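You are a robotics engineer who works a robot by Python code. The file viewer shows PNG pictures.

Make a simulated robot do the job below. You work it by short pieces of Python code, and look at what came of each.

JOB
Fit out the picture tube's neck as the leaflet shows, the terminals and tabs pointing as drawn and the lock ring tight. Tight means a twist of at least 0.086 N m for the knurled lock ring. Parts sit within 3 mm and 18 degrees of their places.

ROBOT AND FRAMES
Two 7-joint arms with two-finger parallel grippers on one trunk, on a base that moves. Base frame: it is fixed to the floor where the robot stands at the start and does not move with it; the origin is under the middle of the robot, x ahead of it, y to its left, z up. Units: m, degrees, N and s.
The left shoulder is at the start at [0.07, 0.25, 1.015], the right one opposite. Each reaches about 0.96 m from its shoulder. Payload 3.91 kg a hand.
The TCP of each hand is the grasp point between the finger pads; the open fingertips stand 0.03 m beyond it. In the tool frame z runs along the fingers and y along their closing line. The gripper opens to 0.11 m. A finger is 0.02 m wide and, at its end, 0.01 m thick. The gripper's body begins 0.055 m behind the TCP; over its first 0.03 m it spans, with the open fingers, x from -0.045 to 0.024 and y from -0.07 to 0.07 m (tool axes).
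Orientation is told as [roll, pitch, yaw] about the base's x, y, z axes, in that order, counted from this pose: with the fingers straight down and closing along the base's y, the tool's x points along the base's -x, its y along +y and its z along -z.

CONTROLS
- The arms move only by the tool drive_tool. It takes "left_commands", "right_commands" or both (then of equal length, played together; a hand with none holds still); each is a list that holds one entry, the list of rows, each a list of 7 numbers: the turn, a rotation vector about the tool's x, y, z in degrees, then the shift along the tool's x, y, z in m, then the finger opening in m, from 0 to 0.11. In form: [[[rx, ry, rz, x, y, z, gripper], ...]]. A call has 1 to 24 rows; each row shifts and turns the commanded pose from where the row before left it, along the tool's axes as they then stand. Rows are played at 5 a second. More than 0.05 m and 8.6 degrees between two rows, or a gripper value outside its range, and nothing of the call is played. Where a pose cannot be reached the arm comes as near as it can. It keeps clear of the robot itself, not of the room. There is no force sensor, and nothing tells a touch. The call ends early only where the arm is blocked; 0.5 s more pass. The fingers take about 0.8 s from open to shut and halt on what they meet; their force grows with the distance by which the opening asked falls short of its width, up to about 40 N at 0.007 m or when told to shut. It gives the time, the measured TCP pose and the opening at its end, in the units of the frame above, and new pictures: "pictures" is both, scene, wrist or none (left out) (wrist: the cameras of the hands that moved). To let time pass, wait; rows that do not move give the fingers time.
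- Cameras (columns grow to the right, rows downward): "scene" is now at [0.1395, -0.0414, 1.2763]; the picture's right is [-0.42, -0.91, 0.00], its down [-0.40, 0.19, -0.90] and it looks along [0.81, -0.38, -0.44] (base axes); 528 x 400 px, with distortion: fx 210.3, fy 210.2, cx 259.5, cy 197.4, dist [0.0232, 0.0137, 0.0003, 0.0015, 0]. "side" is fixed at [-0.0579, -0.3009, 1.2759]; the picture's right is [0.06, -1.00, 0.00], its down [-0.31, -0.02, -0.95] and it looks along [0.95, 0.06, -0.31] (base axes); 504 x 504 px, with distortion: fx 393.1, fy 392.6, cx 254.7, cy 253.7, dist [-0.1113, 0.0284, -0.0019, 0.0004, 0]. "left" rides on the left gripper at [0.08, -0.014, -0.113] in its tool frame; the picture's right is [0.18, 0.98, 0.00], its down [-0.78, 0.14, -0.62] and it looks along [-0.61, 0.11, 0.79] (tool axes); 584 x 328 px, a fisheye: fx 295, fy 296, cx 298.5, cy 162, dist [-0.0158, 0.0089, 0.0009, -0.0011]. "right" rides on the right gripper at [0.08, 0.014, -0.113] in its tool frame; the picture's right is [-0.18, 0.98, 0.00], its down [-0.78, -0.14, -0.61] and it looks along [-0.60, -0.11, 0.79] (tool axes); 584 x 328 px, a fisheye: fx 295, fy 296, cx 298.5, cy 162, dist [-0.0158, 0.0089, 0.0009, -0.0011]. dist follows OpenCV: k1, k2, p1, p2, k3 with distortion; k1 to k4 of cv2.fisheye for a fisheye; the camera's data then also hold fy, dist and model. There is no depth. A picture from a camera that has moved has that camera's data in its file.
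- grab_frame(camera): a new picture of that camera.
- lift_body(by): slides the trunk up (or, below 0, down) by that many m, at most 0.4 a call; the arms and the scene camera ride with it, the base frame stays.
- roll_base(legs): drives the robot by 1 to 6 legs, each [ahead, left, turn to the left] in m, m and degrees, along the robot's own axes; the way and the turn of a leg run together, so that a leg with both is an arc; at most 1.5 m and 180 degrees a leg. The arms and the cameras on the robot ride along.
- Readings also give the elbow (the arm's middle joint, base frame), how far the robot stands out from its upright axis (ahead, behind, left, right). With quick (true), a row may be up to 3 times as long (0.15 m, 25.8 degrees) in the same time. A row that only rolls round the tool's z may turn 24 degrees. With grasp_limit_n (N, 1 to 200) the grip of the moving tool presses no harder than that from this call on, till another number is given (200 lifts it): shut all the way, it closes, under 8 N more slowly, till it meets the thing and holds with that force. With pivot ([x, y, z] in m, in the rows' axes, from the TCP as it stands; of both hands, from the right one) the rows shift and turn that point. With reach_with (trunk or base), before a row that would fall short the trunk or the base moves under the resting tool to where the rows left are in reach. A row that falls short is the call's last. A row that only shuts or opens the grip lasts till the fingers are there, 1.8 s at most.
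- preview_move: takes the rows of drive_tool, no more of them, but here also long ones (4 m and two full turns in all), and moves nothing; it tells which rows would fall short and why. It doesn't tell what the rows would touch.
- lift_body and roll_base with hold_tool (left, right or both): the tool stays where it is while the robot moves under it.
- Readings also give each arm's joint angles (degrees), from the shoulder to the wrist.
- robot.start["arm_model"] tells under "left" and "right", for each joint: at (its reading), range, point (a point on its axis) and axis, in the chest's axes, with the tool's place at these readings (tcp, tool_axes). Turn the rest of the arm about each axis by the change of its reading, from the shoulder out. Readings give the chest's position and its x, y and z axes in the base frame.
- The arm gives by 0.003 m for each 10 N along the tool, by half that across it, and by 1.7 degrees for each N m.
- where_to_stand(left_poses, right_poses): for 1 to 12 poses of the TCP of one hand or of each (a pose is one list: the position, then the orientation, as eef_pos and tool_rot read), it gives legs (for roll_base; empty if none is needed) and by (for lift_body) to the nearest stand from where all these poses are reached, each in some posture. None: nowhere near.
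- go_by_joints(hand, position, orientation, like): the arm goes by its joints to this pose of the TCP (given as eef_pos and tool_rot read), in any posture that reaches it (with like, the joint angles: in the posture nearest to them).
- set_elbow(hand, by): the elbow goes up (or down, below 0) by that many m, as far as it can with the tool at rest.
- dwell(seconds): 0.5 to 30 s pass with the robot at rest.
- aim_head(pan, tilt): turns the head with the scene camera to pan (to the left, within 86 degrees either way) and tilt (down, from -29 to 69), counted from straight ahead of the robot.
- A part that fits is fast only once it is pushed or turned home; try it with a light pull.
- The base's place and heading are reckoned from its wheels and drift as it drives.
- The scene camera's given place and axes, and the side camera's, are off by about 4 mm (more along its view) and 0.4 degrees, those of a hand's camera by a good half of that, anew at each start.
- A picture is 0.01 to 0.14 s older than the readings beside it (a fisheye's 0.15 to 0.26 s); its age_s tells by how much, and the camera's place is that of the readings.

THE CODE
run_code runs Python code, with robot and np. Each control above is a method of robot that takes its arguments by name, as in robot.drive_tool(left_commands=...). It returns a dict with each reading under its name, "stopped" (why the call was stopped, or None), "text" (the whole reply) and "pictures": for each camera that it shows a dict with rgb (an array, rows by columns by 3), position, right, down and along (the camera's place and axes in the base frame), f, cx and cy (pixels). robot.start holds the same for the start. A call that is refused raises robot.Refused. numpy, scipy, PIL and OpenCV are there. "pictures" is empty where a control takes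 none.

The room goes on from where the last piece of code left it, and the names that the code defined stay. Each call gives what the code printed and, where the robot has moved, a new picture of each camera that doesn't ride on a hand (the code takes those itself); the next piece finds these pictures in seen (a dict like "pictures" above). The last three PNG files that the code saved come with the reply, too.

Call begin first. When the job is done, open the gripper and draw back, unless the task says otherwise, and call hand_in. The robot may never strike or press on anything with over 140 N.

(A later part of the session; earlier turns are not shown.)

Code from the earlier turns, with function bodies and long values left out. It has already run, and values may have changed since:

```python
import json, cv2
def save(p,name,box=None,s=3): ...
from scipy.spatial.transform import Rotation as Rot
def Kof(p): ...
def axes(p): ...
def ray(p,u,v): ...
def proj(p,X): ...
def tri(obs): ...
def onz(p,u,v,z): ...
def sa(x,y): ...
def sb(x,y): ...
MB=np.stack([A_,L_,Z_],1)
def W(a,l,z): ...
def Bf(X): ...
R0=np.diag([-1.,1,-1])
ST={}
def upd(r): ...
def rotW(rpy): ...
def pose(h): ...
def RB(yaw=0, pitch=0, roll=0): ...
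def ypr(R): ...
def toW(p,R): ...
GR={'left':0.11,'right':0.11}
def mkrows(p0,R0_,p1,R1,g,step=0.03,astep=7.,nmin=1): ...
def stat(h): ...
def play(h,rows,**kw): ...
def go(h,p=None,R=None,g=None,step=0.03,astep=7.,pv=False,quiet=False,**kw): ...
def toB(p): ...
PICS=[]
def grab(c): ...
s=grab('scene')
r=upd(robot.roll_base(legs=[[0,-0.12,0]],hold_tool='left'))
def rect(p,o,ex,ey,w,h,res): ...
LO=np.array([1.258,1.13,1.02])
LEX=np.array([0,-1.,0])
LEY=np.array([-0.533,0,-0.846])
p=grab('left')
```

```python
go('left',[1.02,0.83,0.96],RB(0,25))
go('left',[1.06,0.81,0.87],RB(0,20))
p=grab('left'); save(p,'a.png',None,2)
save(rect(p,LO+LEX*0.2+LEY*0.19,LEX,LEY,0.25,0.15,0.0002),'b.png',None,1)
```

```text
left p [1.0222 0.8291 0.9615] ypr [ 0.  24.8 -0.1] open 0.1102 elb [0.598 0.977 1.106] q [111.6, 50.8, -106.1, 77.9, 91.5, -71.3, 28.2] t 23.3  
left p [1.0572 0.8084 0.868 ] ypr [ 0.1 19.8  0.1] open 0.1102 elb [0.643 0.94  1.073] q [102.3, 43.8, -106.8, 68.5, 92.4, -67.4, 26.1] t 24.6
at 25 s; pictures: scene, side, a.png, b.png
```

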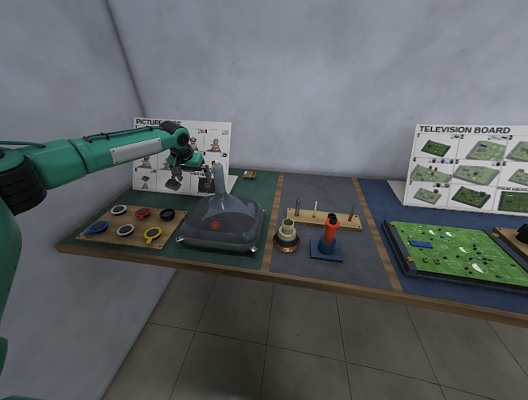

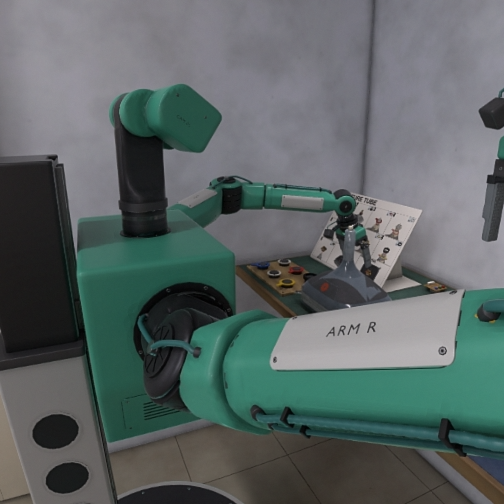

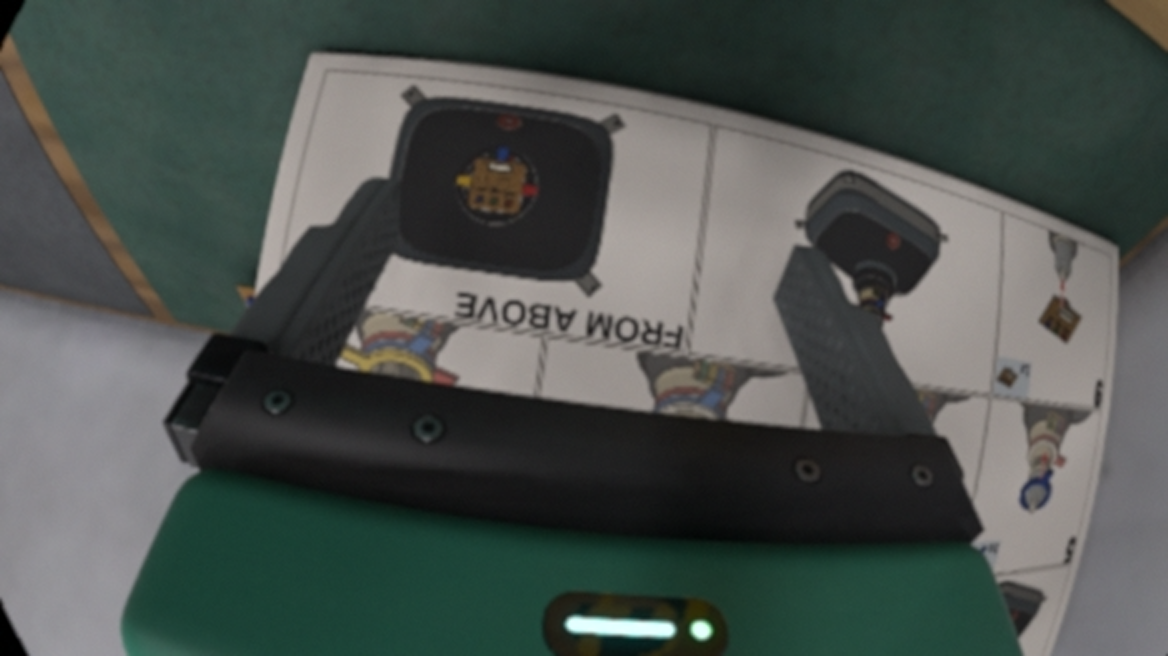

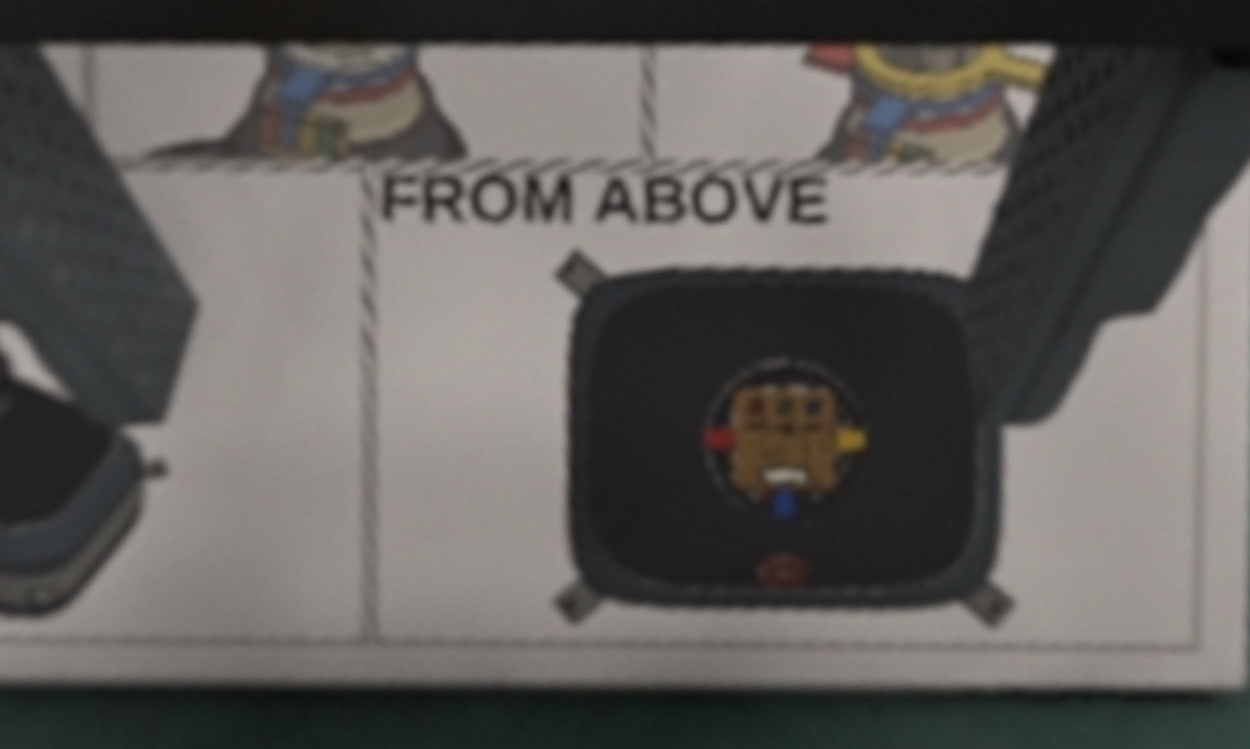

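```python
def avg(c,n=4):
    ps=[grab(c) for i in range(n)]
    for i in range(n-1): PICS.pop(-2)
    q=ps[-1]; q['rgb']=np.mean([x['rgb'].astype(float) for x in ps],0).round().astype(np.uint8); return q
def enh(im,g=1.5,s=4,a=0.8):
    im=im.astype(np.float32); b=cv2.GaussianBlur(im,(0,0),s); return np.clip((im+a*(im-b))*g,0,255).astype(np.uint8)
go('left',[1.07,0.93,0.875],RB(0,20))
p=avg('left')
save(enh(rect(p,LO+LEX*0.0+LEY*0.19,LEX,LEY,0.3,0.15,0.0002)),'a.png',None,1)
go('left',[1.115,0.92,0.96],RB(0,22))
p=avg('left')
save(enh(rect(p,LO+LEX*0.0+LEY*0.11,LEX,LEY,0.34,0.15,0.00023)),'b.png',None,1)
go('left',[1.115,0.79,0.96],RB(0,22))
p=avg('left')
save(enh(rect(p,LO+LEX*0.2+LEY*0.11,LEX,LEY,0.25,0.15,0.0002)),'c.png',None,1)
```

```text
left p [1.0712 0.9323 0.8759] ypr [-0.1 20.4 -0.2] open 0.1102 elb [0.63  0.96  1.064] q [100.7, 46.8, -105.1, 53.9, 97.7, -68.1, 7.3] t 26.1  
left p [1.1165 0.9181 0.9581] ypr [-0.1 21.8  0.1] open 0.1102 elb [0.673 0.895 1.088] q [103.2, 35.7, -100.5, 34.6, 98.6, -75.3, -0.8] t 27.7  
left p [1.115  0.7903 0.9609] ypr [-0.1 22.2  0.4] open 0.1102 elb [0.681 0.879 1.107] q [105.8, 32.9, -103.8, 50.0, 96.4, -73.2, 17.7] t 29.3
at 29 s; pictures: scene, side, a.png, b.png, c.png
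```

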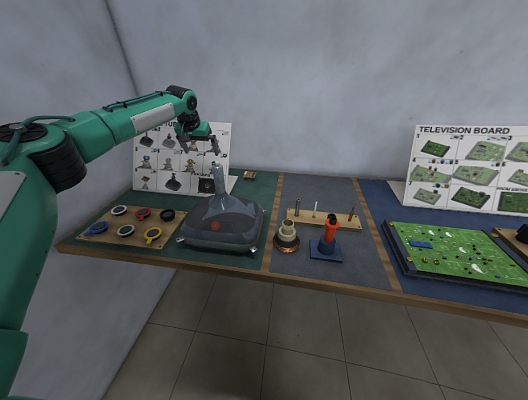

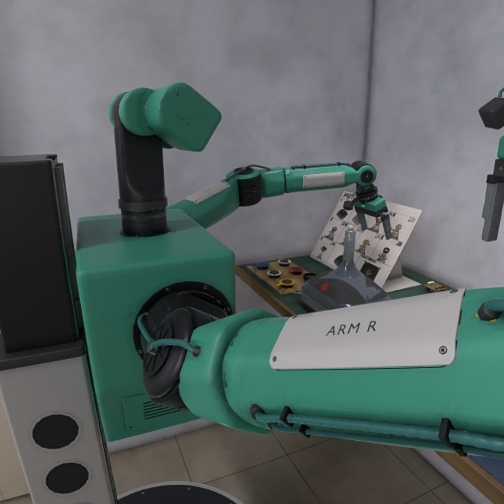

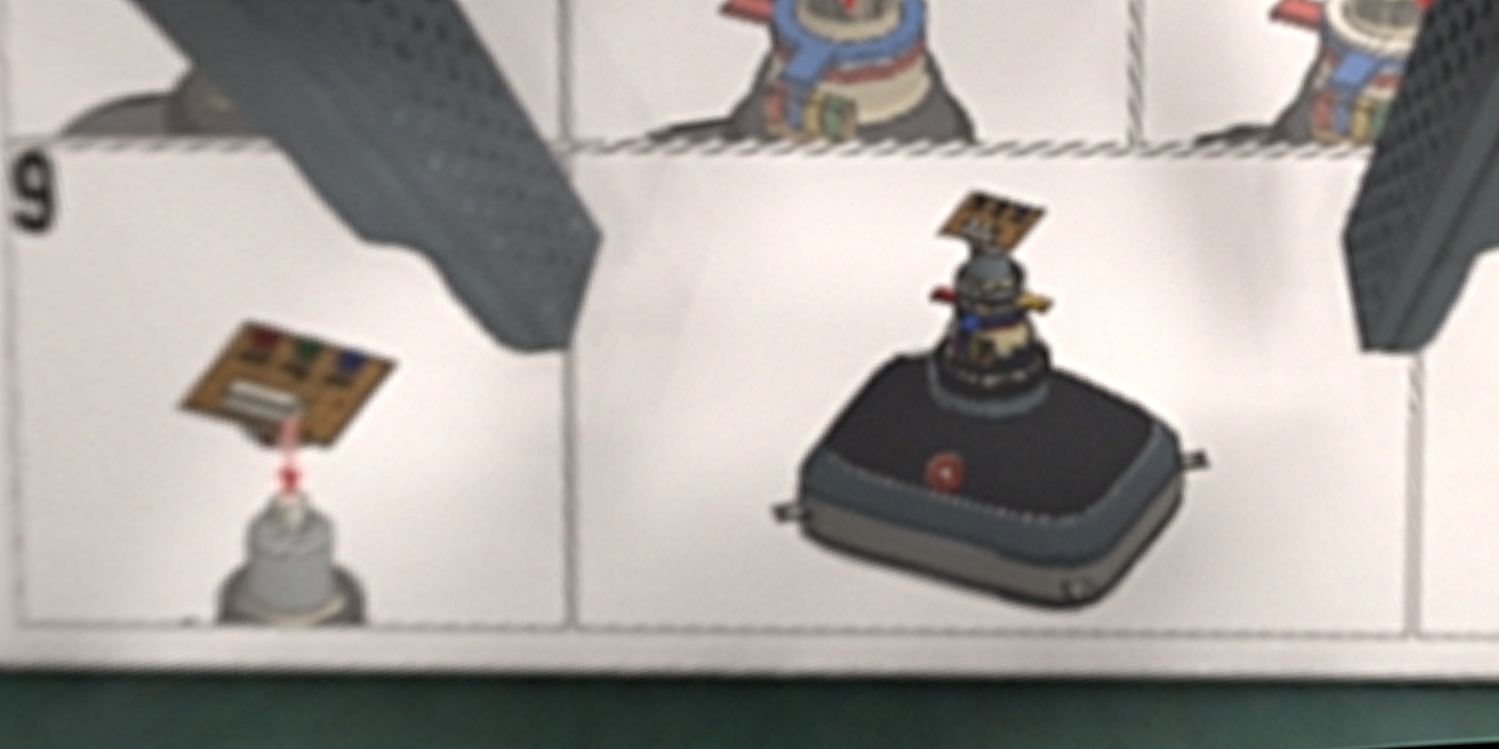

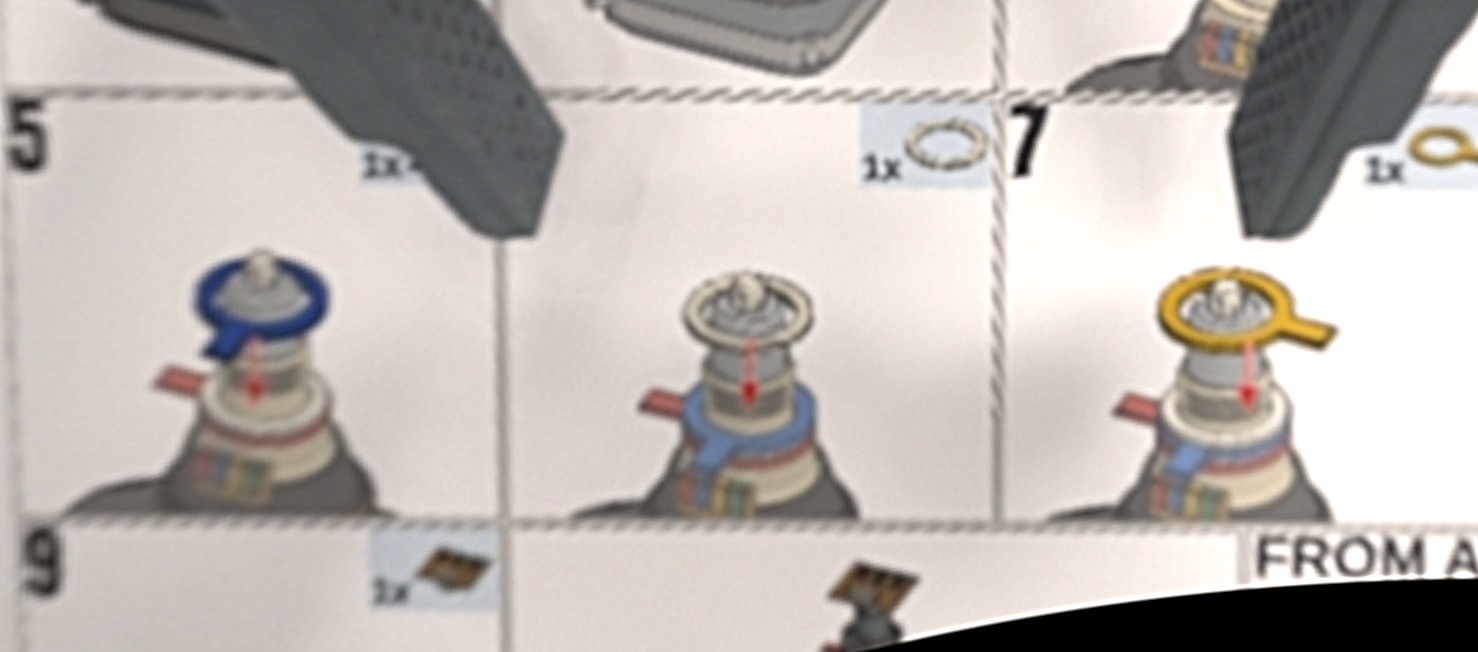

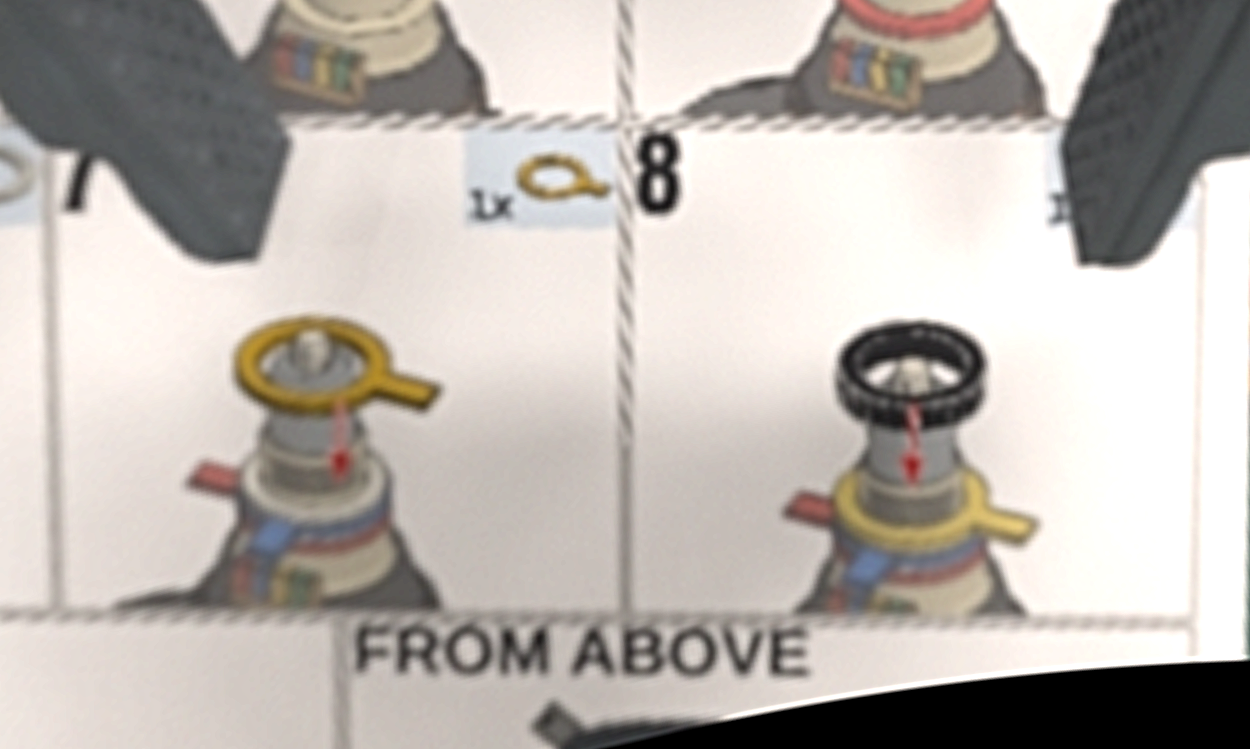

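```python
go('left',[1.15,0.80,1.045],RB(0,28))
p=avg('left')
save(enh(rect(p,LO+LEX*0.18+LEY*0.02,LEX,LEY,0.27,0.15,0.0002),1.3),'a.png',None,1)
go('left',[1.12,0.94,1.03],RB(10,30))
p=avg('left')
save(enh(rect(p,LO+LEX*0.0+LEY*0.02,LEX,LEY,0.3,0.15,0.0002),1.3),'b.png',None,1)
```

```text
left p [1.148  0.7994 1.0462] ypr [ 0.2 27.9 -0.4] open 0.1102 elb [0.696 0.834 1.132] q [109.2, 25.7, -101.7, 33.4, 98.6, -74.7, 8.3] t 31.2  
left p [1.1192 0.9419 1.0306] ypr [10.1 29.9 -0.1] open 0.1102 elb [0.662 0.906 1.121] q [109.0, 37.1, -102.5, 36.3, 94.9, -72.0, 9.7] t 32.8
at 33 s; pictures: scene, side, a.png, b.png
```

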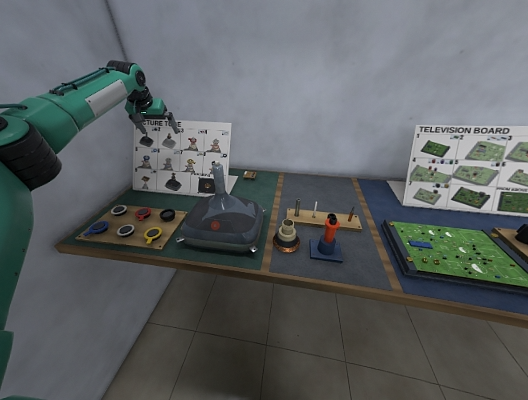

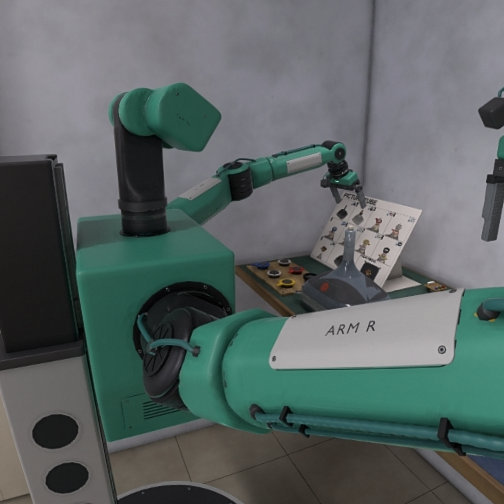

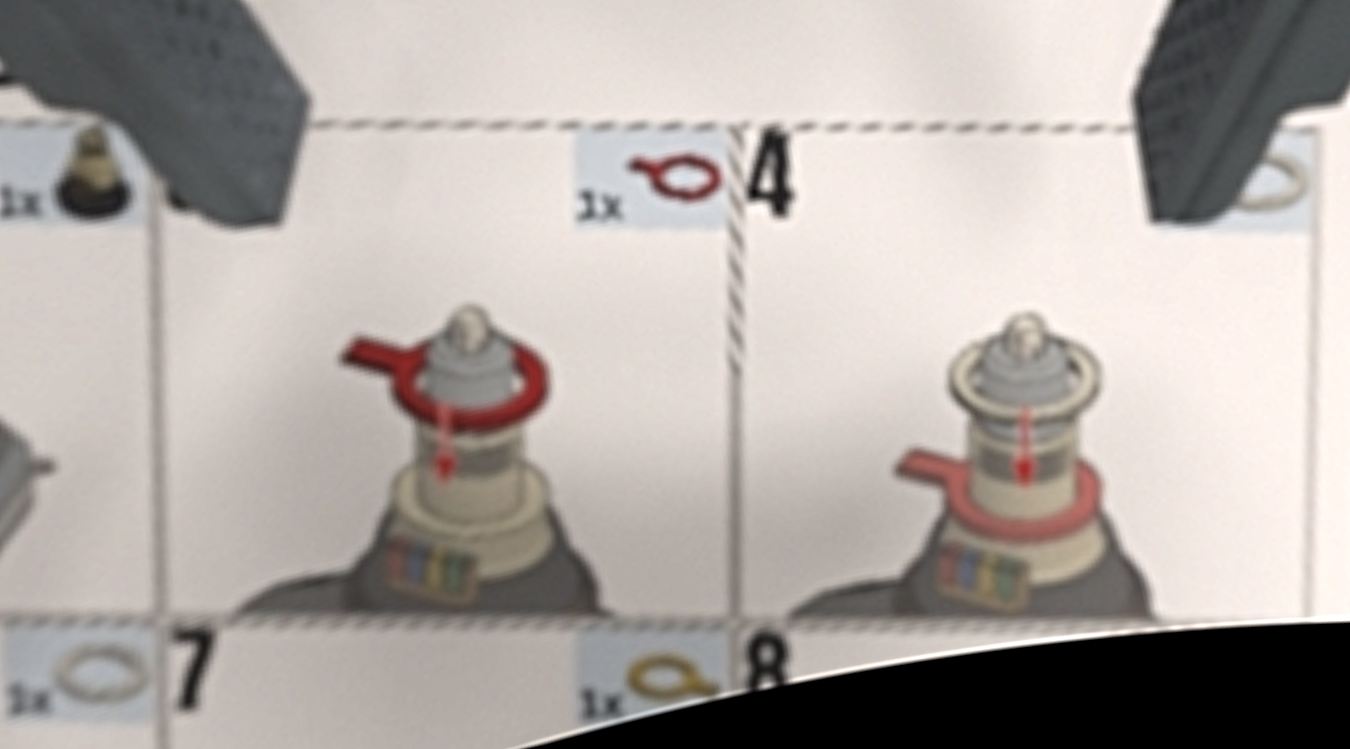

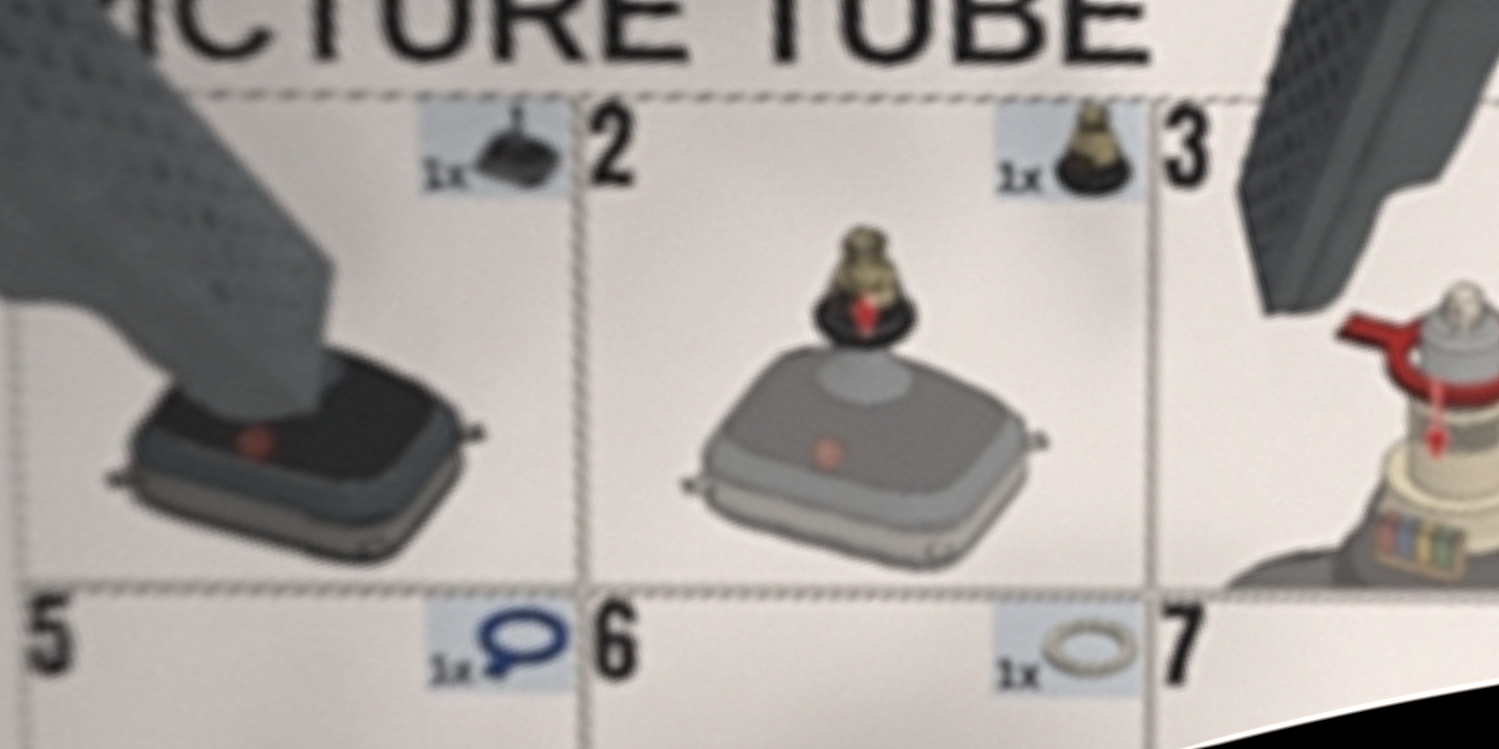

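```python
go('left',[0.95,0.92,1.03],RB(0,10))
r=upd(robot.lift_body(by=0.12)); stat('left');stat('right')
go('left',[0.90,0.92,1.0],RB(0,0))
go('left',[0.90,0.94,0.90],RB(0,0))
p=avg('left'); save(p,'a.png',None,2.5); RG1=p
```

```text
left p [0.9498 0.9206 1.0279] ypr [-0.2 10.2  0.1] open 0.1102 elb [0.559 1.    1.128] q [119.6, 55.6, -106.3, 71.4, 100.0, -93.0, 15.2] t 34.5  
left p [0.9499 0.9198 1.1465] ypr [-0.2 10.1 -0. ] open 0.1102 elb [0.558 0.995 1.248] q [119.8, 55.6, -106.8, 71.4, 100.3, -93.1, 15.1] t 36.5  
right p [0.7076 0.0573 1.2873] ypr [-0.9 -0.1 -0. ] open 0.1101 elb [ 0.453 -0.156  1.307] q [147.0, 60.4, -108.3, 101.2, -55.8, 115.4, -135.9] t 36.5  
left p [0.9009 0.9197 0.9996] ypr [0.  0.2 0.1] open 0.1102 elb [0.541 1.026 1.2  ] q [110.3, 62.3, -111.0, 82.8, 99.4, -88.0, 19.5] t 38.7  
left p [0.899  0.9402 0.9005] ypr [ 0.  -0.   0.1] open 0.1102 elb [0.544 1.028 1.169] q [103.1, 63.1, -114.8, 81.5, 97.8, -77.8, 17.2] t 40.1
at 40 s; pictures: scene, side, a.png
```

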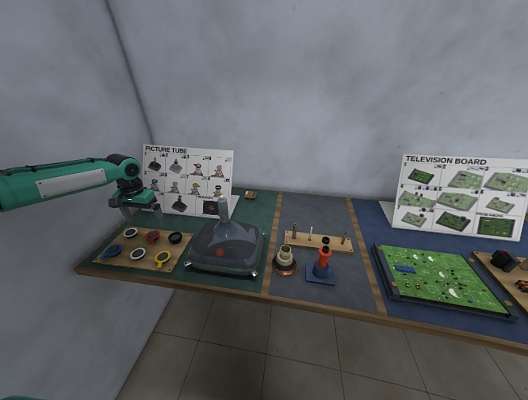

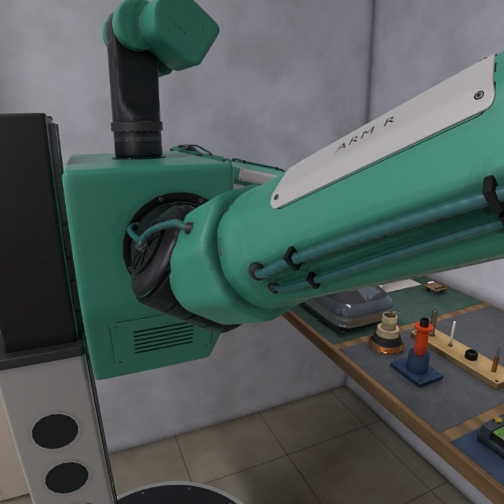

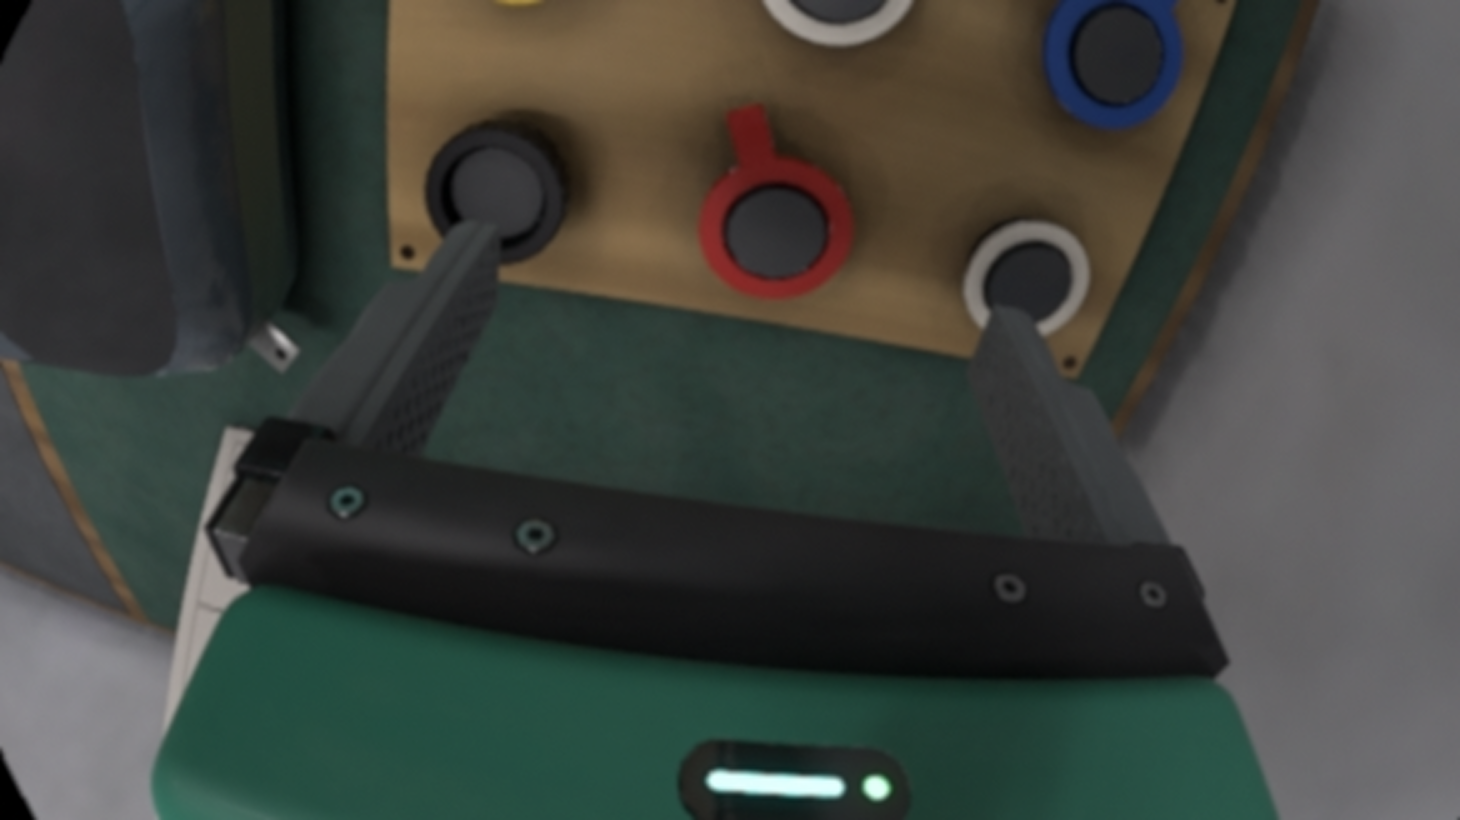

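```python
def top(p,c,z,w=0.36,h=0.24,res=0.0003):
    # view from above: up=+a, right=-l ; c=(a,l) centre
    return rect(p,[c[0]+h/2,c[1]+w/2,z],[0,-1,0],[-1,0,0],w,h,res)
CV=[RG1]
for pp,R in [([0.83,0.94,0.90],RB(0,0)),([0.85,0.93,0.90],RB(40,0)),([0.86,0.94,0.90],RB(80,0)),([0.85,0.94,0.92],RB(0,0)),([0.85,0.94,0.90],RB(-40,0)),([0.86,0.94,0.90],RB(-80,0)),([0.84,0.94,0.85],RB(0,0)),([0.82,0.94,0.86],RB(0,25))]:
    go('left',pp,R,astep=8)
    if Bf(ST['left_elbow'])[1]>1.065: print('elbow');break
    CV.append(avg('left',3))
ims=[top(p,(0.87,0.96),0.78,res=0.0007) for p in CV]
while len(ims)<9: ims.append(ims[0]*0)
save(np.vstack([np.hstack(ims[i:i+3]) for i in(0,3,6)]),'a.png',None,1)
```

```text
left p [0.8309 0.9398 0.9006] ypr [-0.   0.1  0.1] open 0.1102 elb [0.483 1.059 1.161] q [106.0, 72.6, -115.8, 95.1, 93.6, -78.9, 22.0] t 41.2  
left p [0.8509 0.9296 0.8996] ypr [40.1 -0.4  0.2] open 0.1102 elb [0.507 1.045 1.166] q [105.2, 69.1, -115.7, 91.9, 95.3, -78.6, 62.2] t 42.7  
left p [0.8607 0.94   0.9007] ypr [80.  -0.3 -0. ] open 0.1102 elb [0.511 1.045 1.17 ] q [106.2, 68.2, -117.4, 89.1, 96.4, -77.6, 99.8] t 44.2  
left p [0.8486 0.9401 0.9196] ypr [-0.1  0.1  0.1] open 0.1102 elb [0.495 1.051 1.166] q [106.3, 70.6, -113.9, 92.0, 94.9, -81.2, 20.8] t 46.9  
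left p [0.8494 0.9399 0.9003] ypr [-39.7   0.4   0.1] open 0.1102 elb [0.502 1.049 1.163] q [101.8, 70.4, -112.5, 91.4, 93.6, -78.1, -18.9] t 48.5  
left p [0.8604 0.9383 0.9013] ypr [-80.5  -0.3  -0.2] open 0.1102 elb [0.511 1.046 1.164] q [98.8, 68.7, -109.5, 89.0, 93.1, -79.0, -60.1] t 50.3  
left p [0.8411 0.9414 0.8477] ypr [0.4 0.2 0. ] open 0.1102 elb [0.502 1.053 1.146] q [94.1, 70.7, -110.4, 91.5, 90.7, -73.1, 21.8] t 52.9  
left p [0.818  0.9402 0.8612] ypr [-0.2 24.9 -0.1] open 0.1102 elb [0.406 1.077 1.132] q [92.4, 84.6, -108.0, 108.8, 72.0, -53.0, 31.3] t 54.1  
elbow
at 54 s; pictures: scene, side, a.png
```

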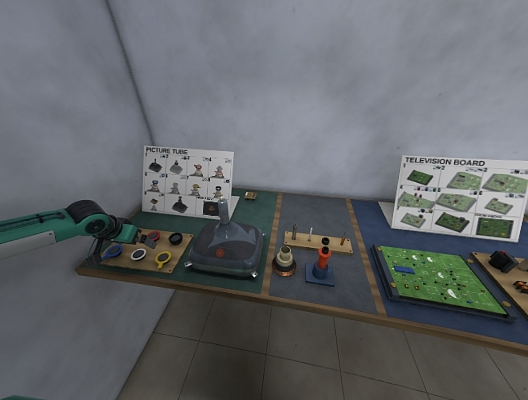

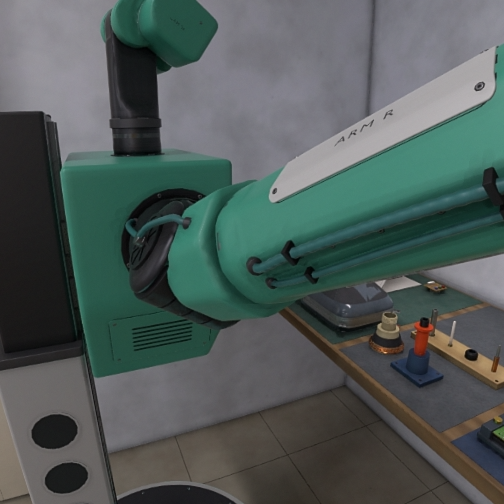

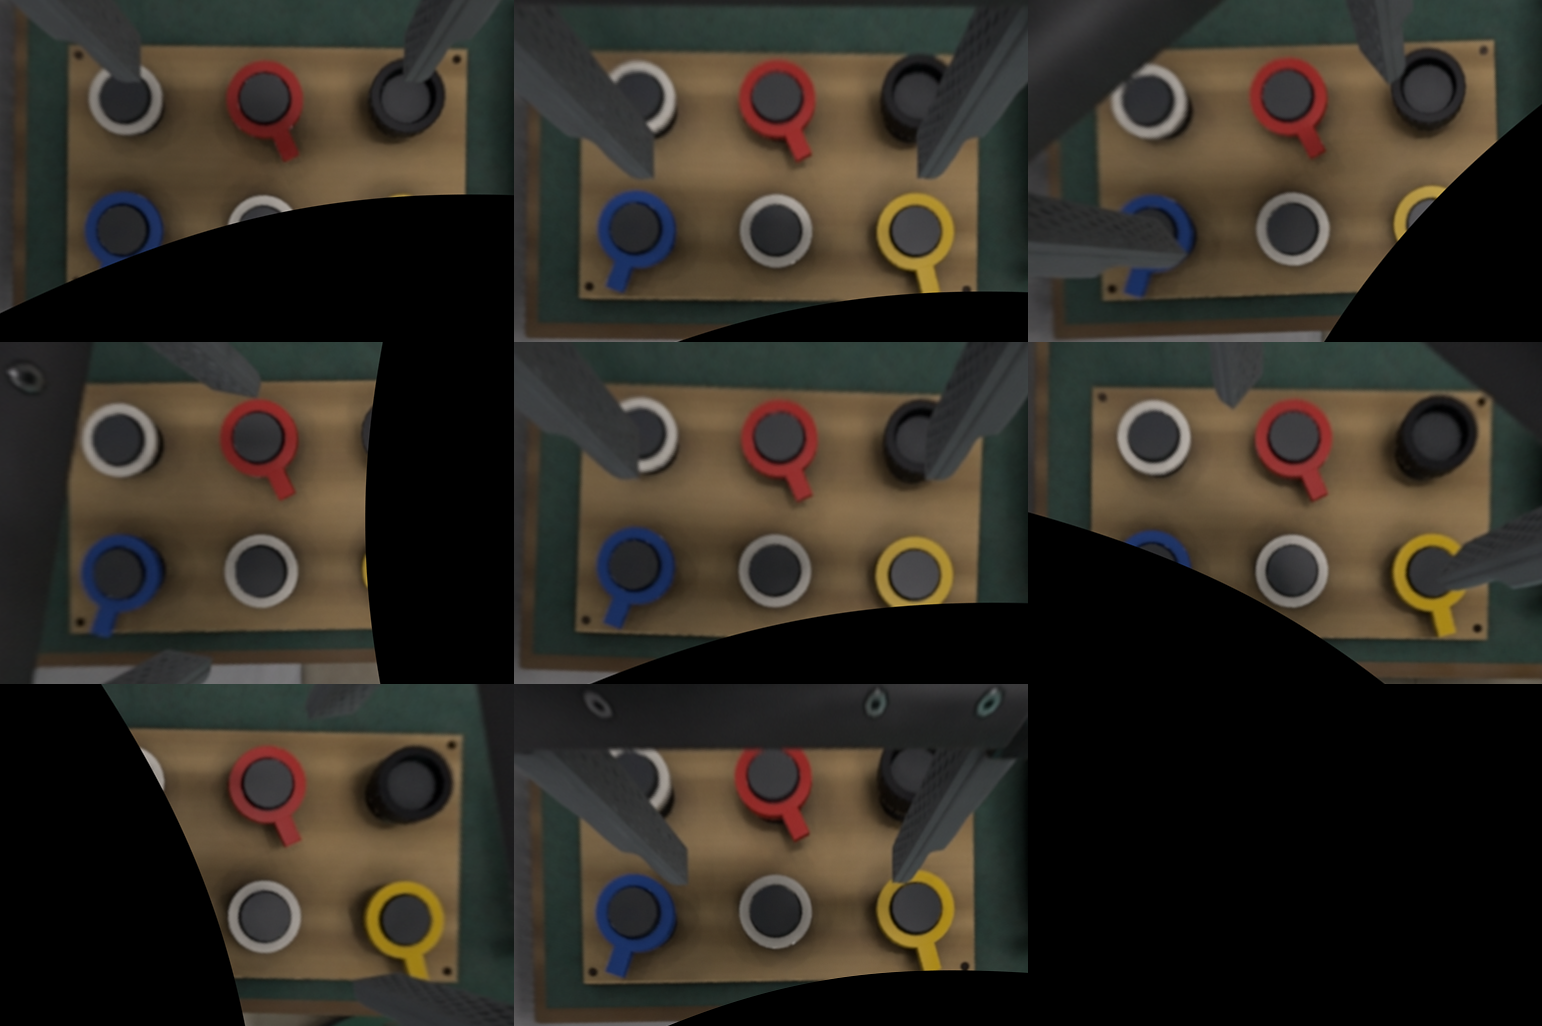

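```python
go('left',[0.87,0.92,0.90],RB(0,0))
r=upd(robot.set_elbow(hand='left',by=0.08)); stat('left')
go('left',[0.86,0.93,0.90],RB(-30,0))
go('left',[0.85,0.93,0.90],RB(0,0),astep=8)
T=[]
for i in range(3):
    r=robot.grab_frame(camera='left'); T.append(toB(r['pictures']['left'])); print({k:v for k,v in r.items() if k not in('pictures',)}, T[-1]['age_s'],T[-1]['position'],T[-1]['right'])
upd(robot.dwell(seconds=1)); stat('left')
T.append(grab('left')); print(T[-1]['age_s'],T[-1]['position'],T[-1]['right'])
ims=[top(p,(0.87,0.96),0.78,res=0.0005) for p in T]
save(np.vstack([np.hstack(ims[i:i+2]) for i in(0,2)]),'a.png',None,1)
for i in range(1,4): print(np.abs(T[i]['rgb'].astype(float)-T[0]['rgb']).mean())
```

```text
left p [0.8714 0.9212 0.9017] ypr [ 0.1 -0.1 -0.1] open 0.1102 elb [0.522 1.038 1.151] q [95.9, 67.1, -104.8, 88.9, 92.5, -80.7, 22.5] t 55.3  
left p [0.8718 0.9216 0.9012] ypr [0.2 0.1 0. ] open 0.1102 elb [0.54  1.021 1.228] q [119.1, 60.5, -139.0, 88.9, 105.3, -67.8, 20.4] t 56.8  
left p [0.8583 0.9291 0.8981] ypr [-30.1  -0.2  -0.1] open 0.1102 elb [0.514 1.04  1.185] q [108.6, 66.8, -122.2, 90.3, 97.3, -75.2, -8.7] t 58.2  
left p [0.8512 0.9315 0.9001] ypr [0.3 0.2 0.1] open 0.1102 elb [0.507 1.044 1.183] q [108.4, 68.3, -121.7, 92.0, 96.0, -75.0, 22.3] t 59.3  
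{'stopped': None, 'text': 'taken', 'taken': ''} 0.255 [0.7712 0.9163 1.0132] [-0.183   0.9831  0.0034]
{'stopped': None, 'text': 'taken', 'taken': ''} 0.255 [0.7712 0.9163 1.0132] [-0.183   0.9831  0.0034]
{'stopped': None, 'text': 'taken', 'taken': ''} 0.255 [0.7712 0.9163 1.0132] [-0.183   0.9831  0.0034]
left p [0.8514 0.9313 0.9003] ypr [-0.   0.4  0.2] open 0.1102 elb [0.507 1.044 1.183] q [108.5, 68.3, -121.7, 92.0, 96.0, -75.0, 22.0] t 60.3  
0.25 [0.771  0.9159 1.0126] [-0.1784  0.984   0.0016]
7.622847407840517
9.940775002784275
10.559896703419088
at 60 s; pictures: scene, side, a.png
```

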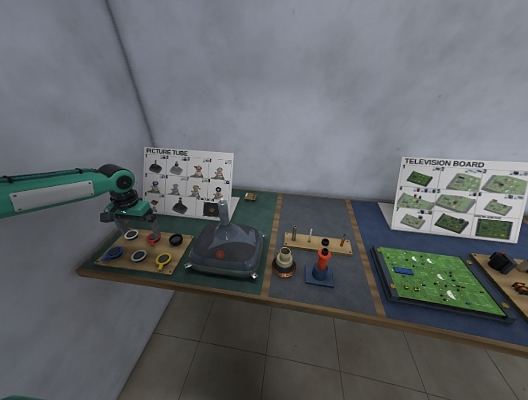

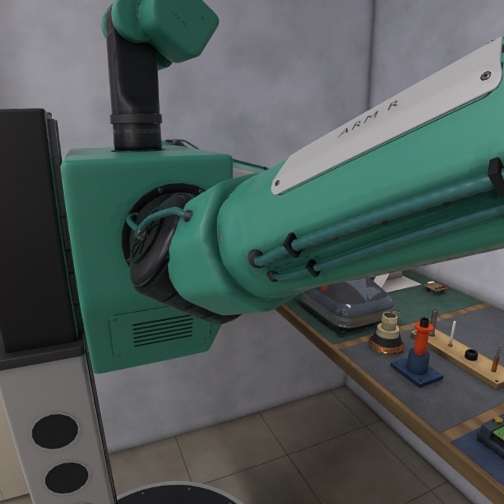

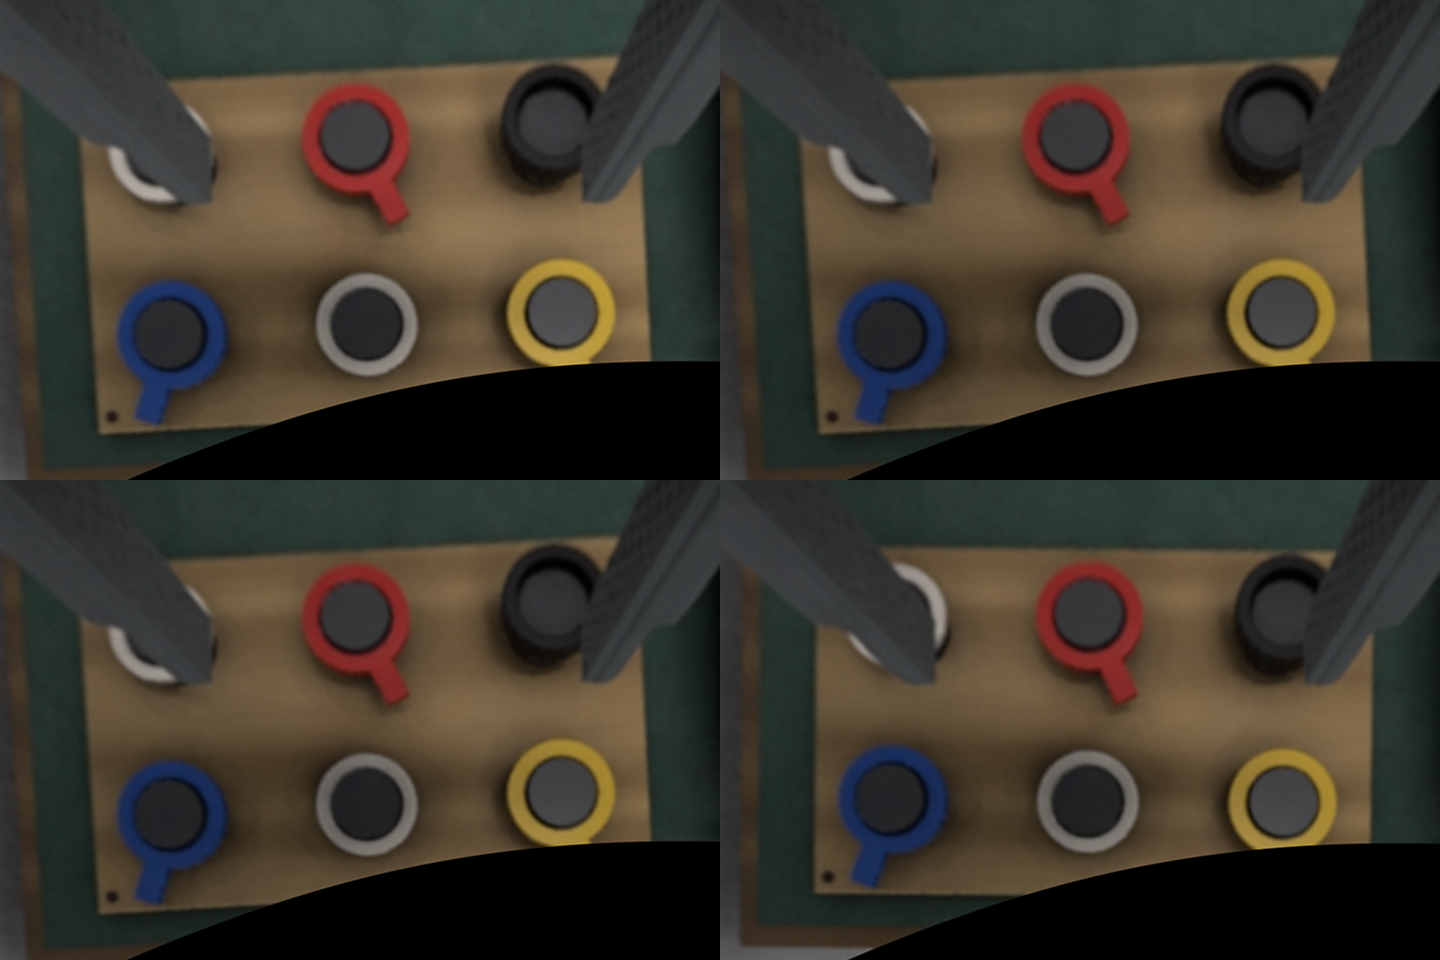

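```python
go('left',[0.87,0.93,0.95],RB(0,0))
r=upd(robot.roll_base(legs=[[0.02,-0.06,0]],hold_tool='left')); stat('left'); print(Bf(list(r['robot x, y, heading'][:2])+[0]),r['robot x, y, heading'])
def look(c,n=3,t=0.6):
    upd(robot.dwell(seconds=t)); return avg(c,n)
CV=[]
for pp,R in [([0.89,0.94,0.92],RB(0,0)),([0.83,0.94,0.92],RB(0,0)),([0.85,0.93,0.90],RB(45,0)),([0.86,0.94,0.90],RB(90,0)),([0.87,0.97,0.86],RB(90,0)),([0.87,0.94,0.86],RB(0,0)),([0.85,0.94,0.90],RB(-45,0)),([0.87,0.96,0.90],RB(-90,0)),([0.87,0.96,0.86],RB(-90,0)),([0.83,0.95,0.85],RB(0,0)),([0.86,0.94,0.86],RB(0,20)),([0.86,0.94,0.92],RB(0,-10))]:
    go('left',pp,R,astep=8)
    if Bf(ST['left_elbow'])[1]>1.055: print('elbow');break
    CV.append(look('left'))
ims=[top(p,(0.87,0.96),0.78,res=0.0008) for p in CV]
while len(ims)<12: ims.append(ims[0]*0)
save(np.vstack([np.hstack(ims[i:i+3]) for i in(0,3,6,9)]),'a.png',None,1)
```

```text
left p [0.8698 0.9288 0.9502] ypr [ 0.  -0.2 -0. ] open 0.1102 elb [0.515 1.04  1.192] q [112.4, 66.3, -119.1, 88.9, 99.0, -81.9, 20.6] t 61.2  
left p [0.8695 0.9294 0.9504] ypr [ 0.  -0.2 -0. ] open 0.1102 elb [0.505 0.997 1.182] q [114.6, 71.3, -120.6, 86.3, 98.1, -83.5, 13.3] t 63.2  
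[0.2872 0.3745 0.    ] [0.4648, -0.0818, -63.6]
left p [0.8889 0.9401 0.9198] ypr [ 0.1 -0.1  0.1] open 0.1102 elb [0.525 0.986 1.179] q [109.8, 68.5, -120.5, 80.8, 99.0, -79.4, 10.4] t 64.1  
left p [0.8315 0.9401 0.9186] ypr [0.  0.2 0.2] open 0.1102 elb [0.465 1.008 1.158] q [112.1, 77.8, -119.4, 92.3, 94.0, -81.7, 14.0] t 65.5  
left p [0.8493 0.9299 0.902 ] ypr [44.7 -0.2  0.2] open 0.1102 elb [0.491 1.002 1.167] q [109.8, 74.0, -121.0, 89.5, 95.6, -78.2, 59.2] t 67.6  
left p [0.8583 0.9397 0.8989] ypr [90.5 -0.3  0. ] open 0.1102 elb [0.497 0.995 1.17 ] q [107.9, 72.9, -120.1, 86.4, 96.2, -77.4, 102.7] t 69.8  
left p [0.8713 0.9697 0.8605] ypr [90.1  0.2 -0.2] open 0.1102 elb [0.516 0.992 1.158] q [102.4, 70.9, -120.1, 79.2, 97.4, -72.5, 97.2] t 71.4  
left p [0.8693 0.9405 0.8613] ypr [ 0.1 -0.1 -0.1] open 0.1102 elb [0.515 0.994 1.159] q [103.5, 70.7, -120.3, 83.3, 96.9, -73.1, 11.4] t 75.0  
left p [0.8499 0.9414 0.8997] ypr [-45.4  -0.   -0.1] open 0.1102 elb [0.484 1.002 1.162] q [105.4, 74.9, -116.1, 88.1, 94.3, -78.7, -32.5] t 77.2  
left p [0.8701 0.9583 0.8989] ypr [-90.1  -0.1   0.2] open 0.1102 elb [0.502 1.001 1.161] q [101.8, 72.7, -112.9, 82.3, 95.0, -78.6, -80.6] t 79.4  
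left p [0.8702 0.9585 0.8612] ypr [-89.8   0.1  -0.2] open 0.1102 elb [0.512 0.995 1.146] q [98.4, 71.7, -113.7, 80.9, 95.3, -75.0, -81.0] t 80.7  
left p [0.8284 0.9522 0.8495] ypr [-0.4 -0.1  0.2] open 0.1102 elb [0.472 1.006 1.144] q [97.7, 77.2, -113.6, 89.1, 91.8, -73.9, 11.8] t 84.3  
left p [0.8617 0.9398 0.8608] ypr [ 0.  20.  -0.4] open 0.1102 elb [0.442 1.015 1.137] q [96.0, 82.0, -110.9, 96.1, 83.4, -55.5, 17.4] t 85.9  
left p [0.8575 0.9403 0.9194] ypr [ 0.4 -9.9  0.3] open 0.1102 elb [0.523 0.985 1.166] q [103.1, 69.2, -112.5, 80.2, 98.1, -90.3, 10.8] t 87.8
at 88 s; pictures: scene, side, a.png
```

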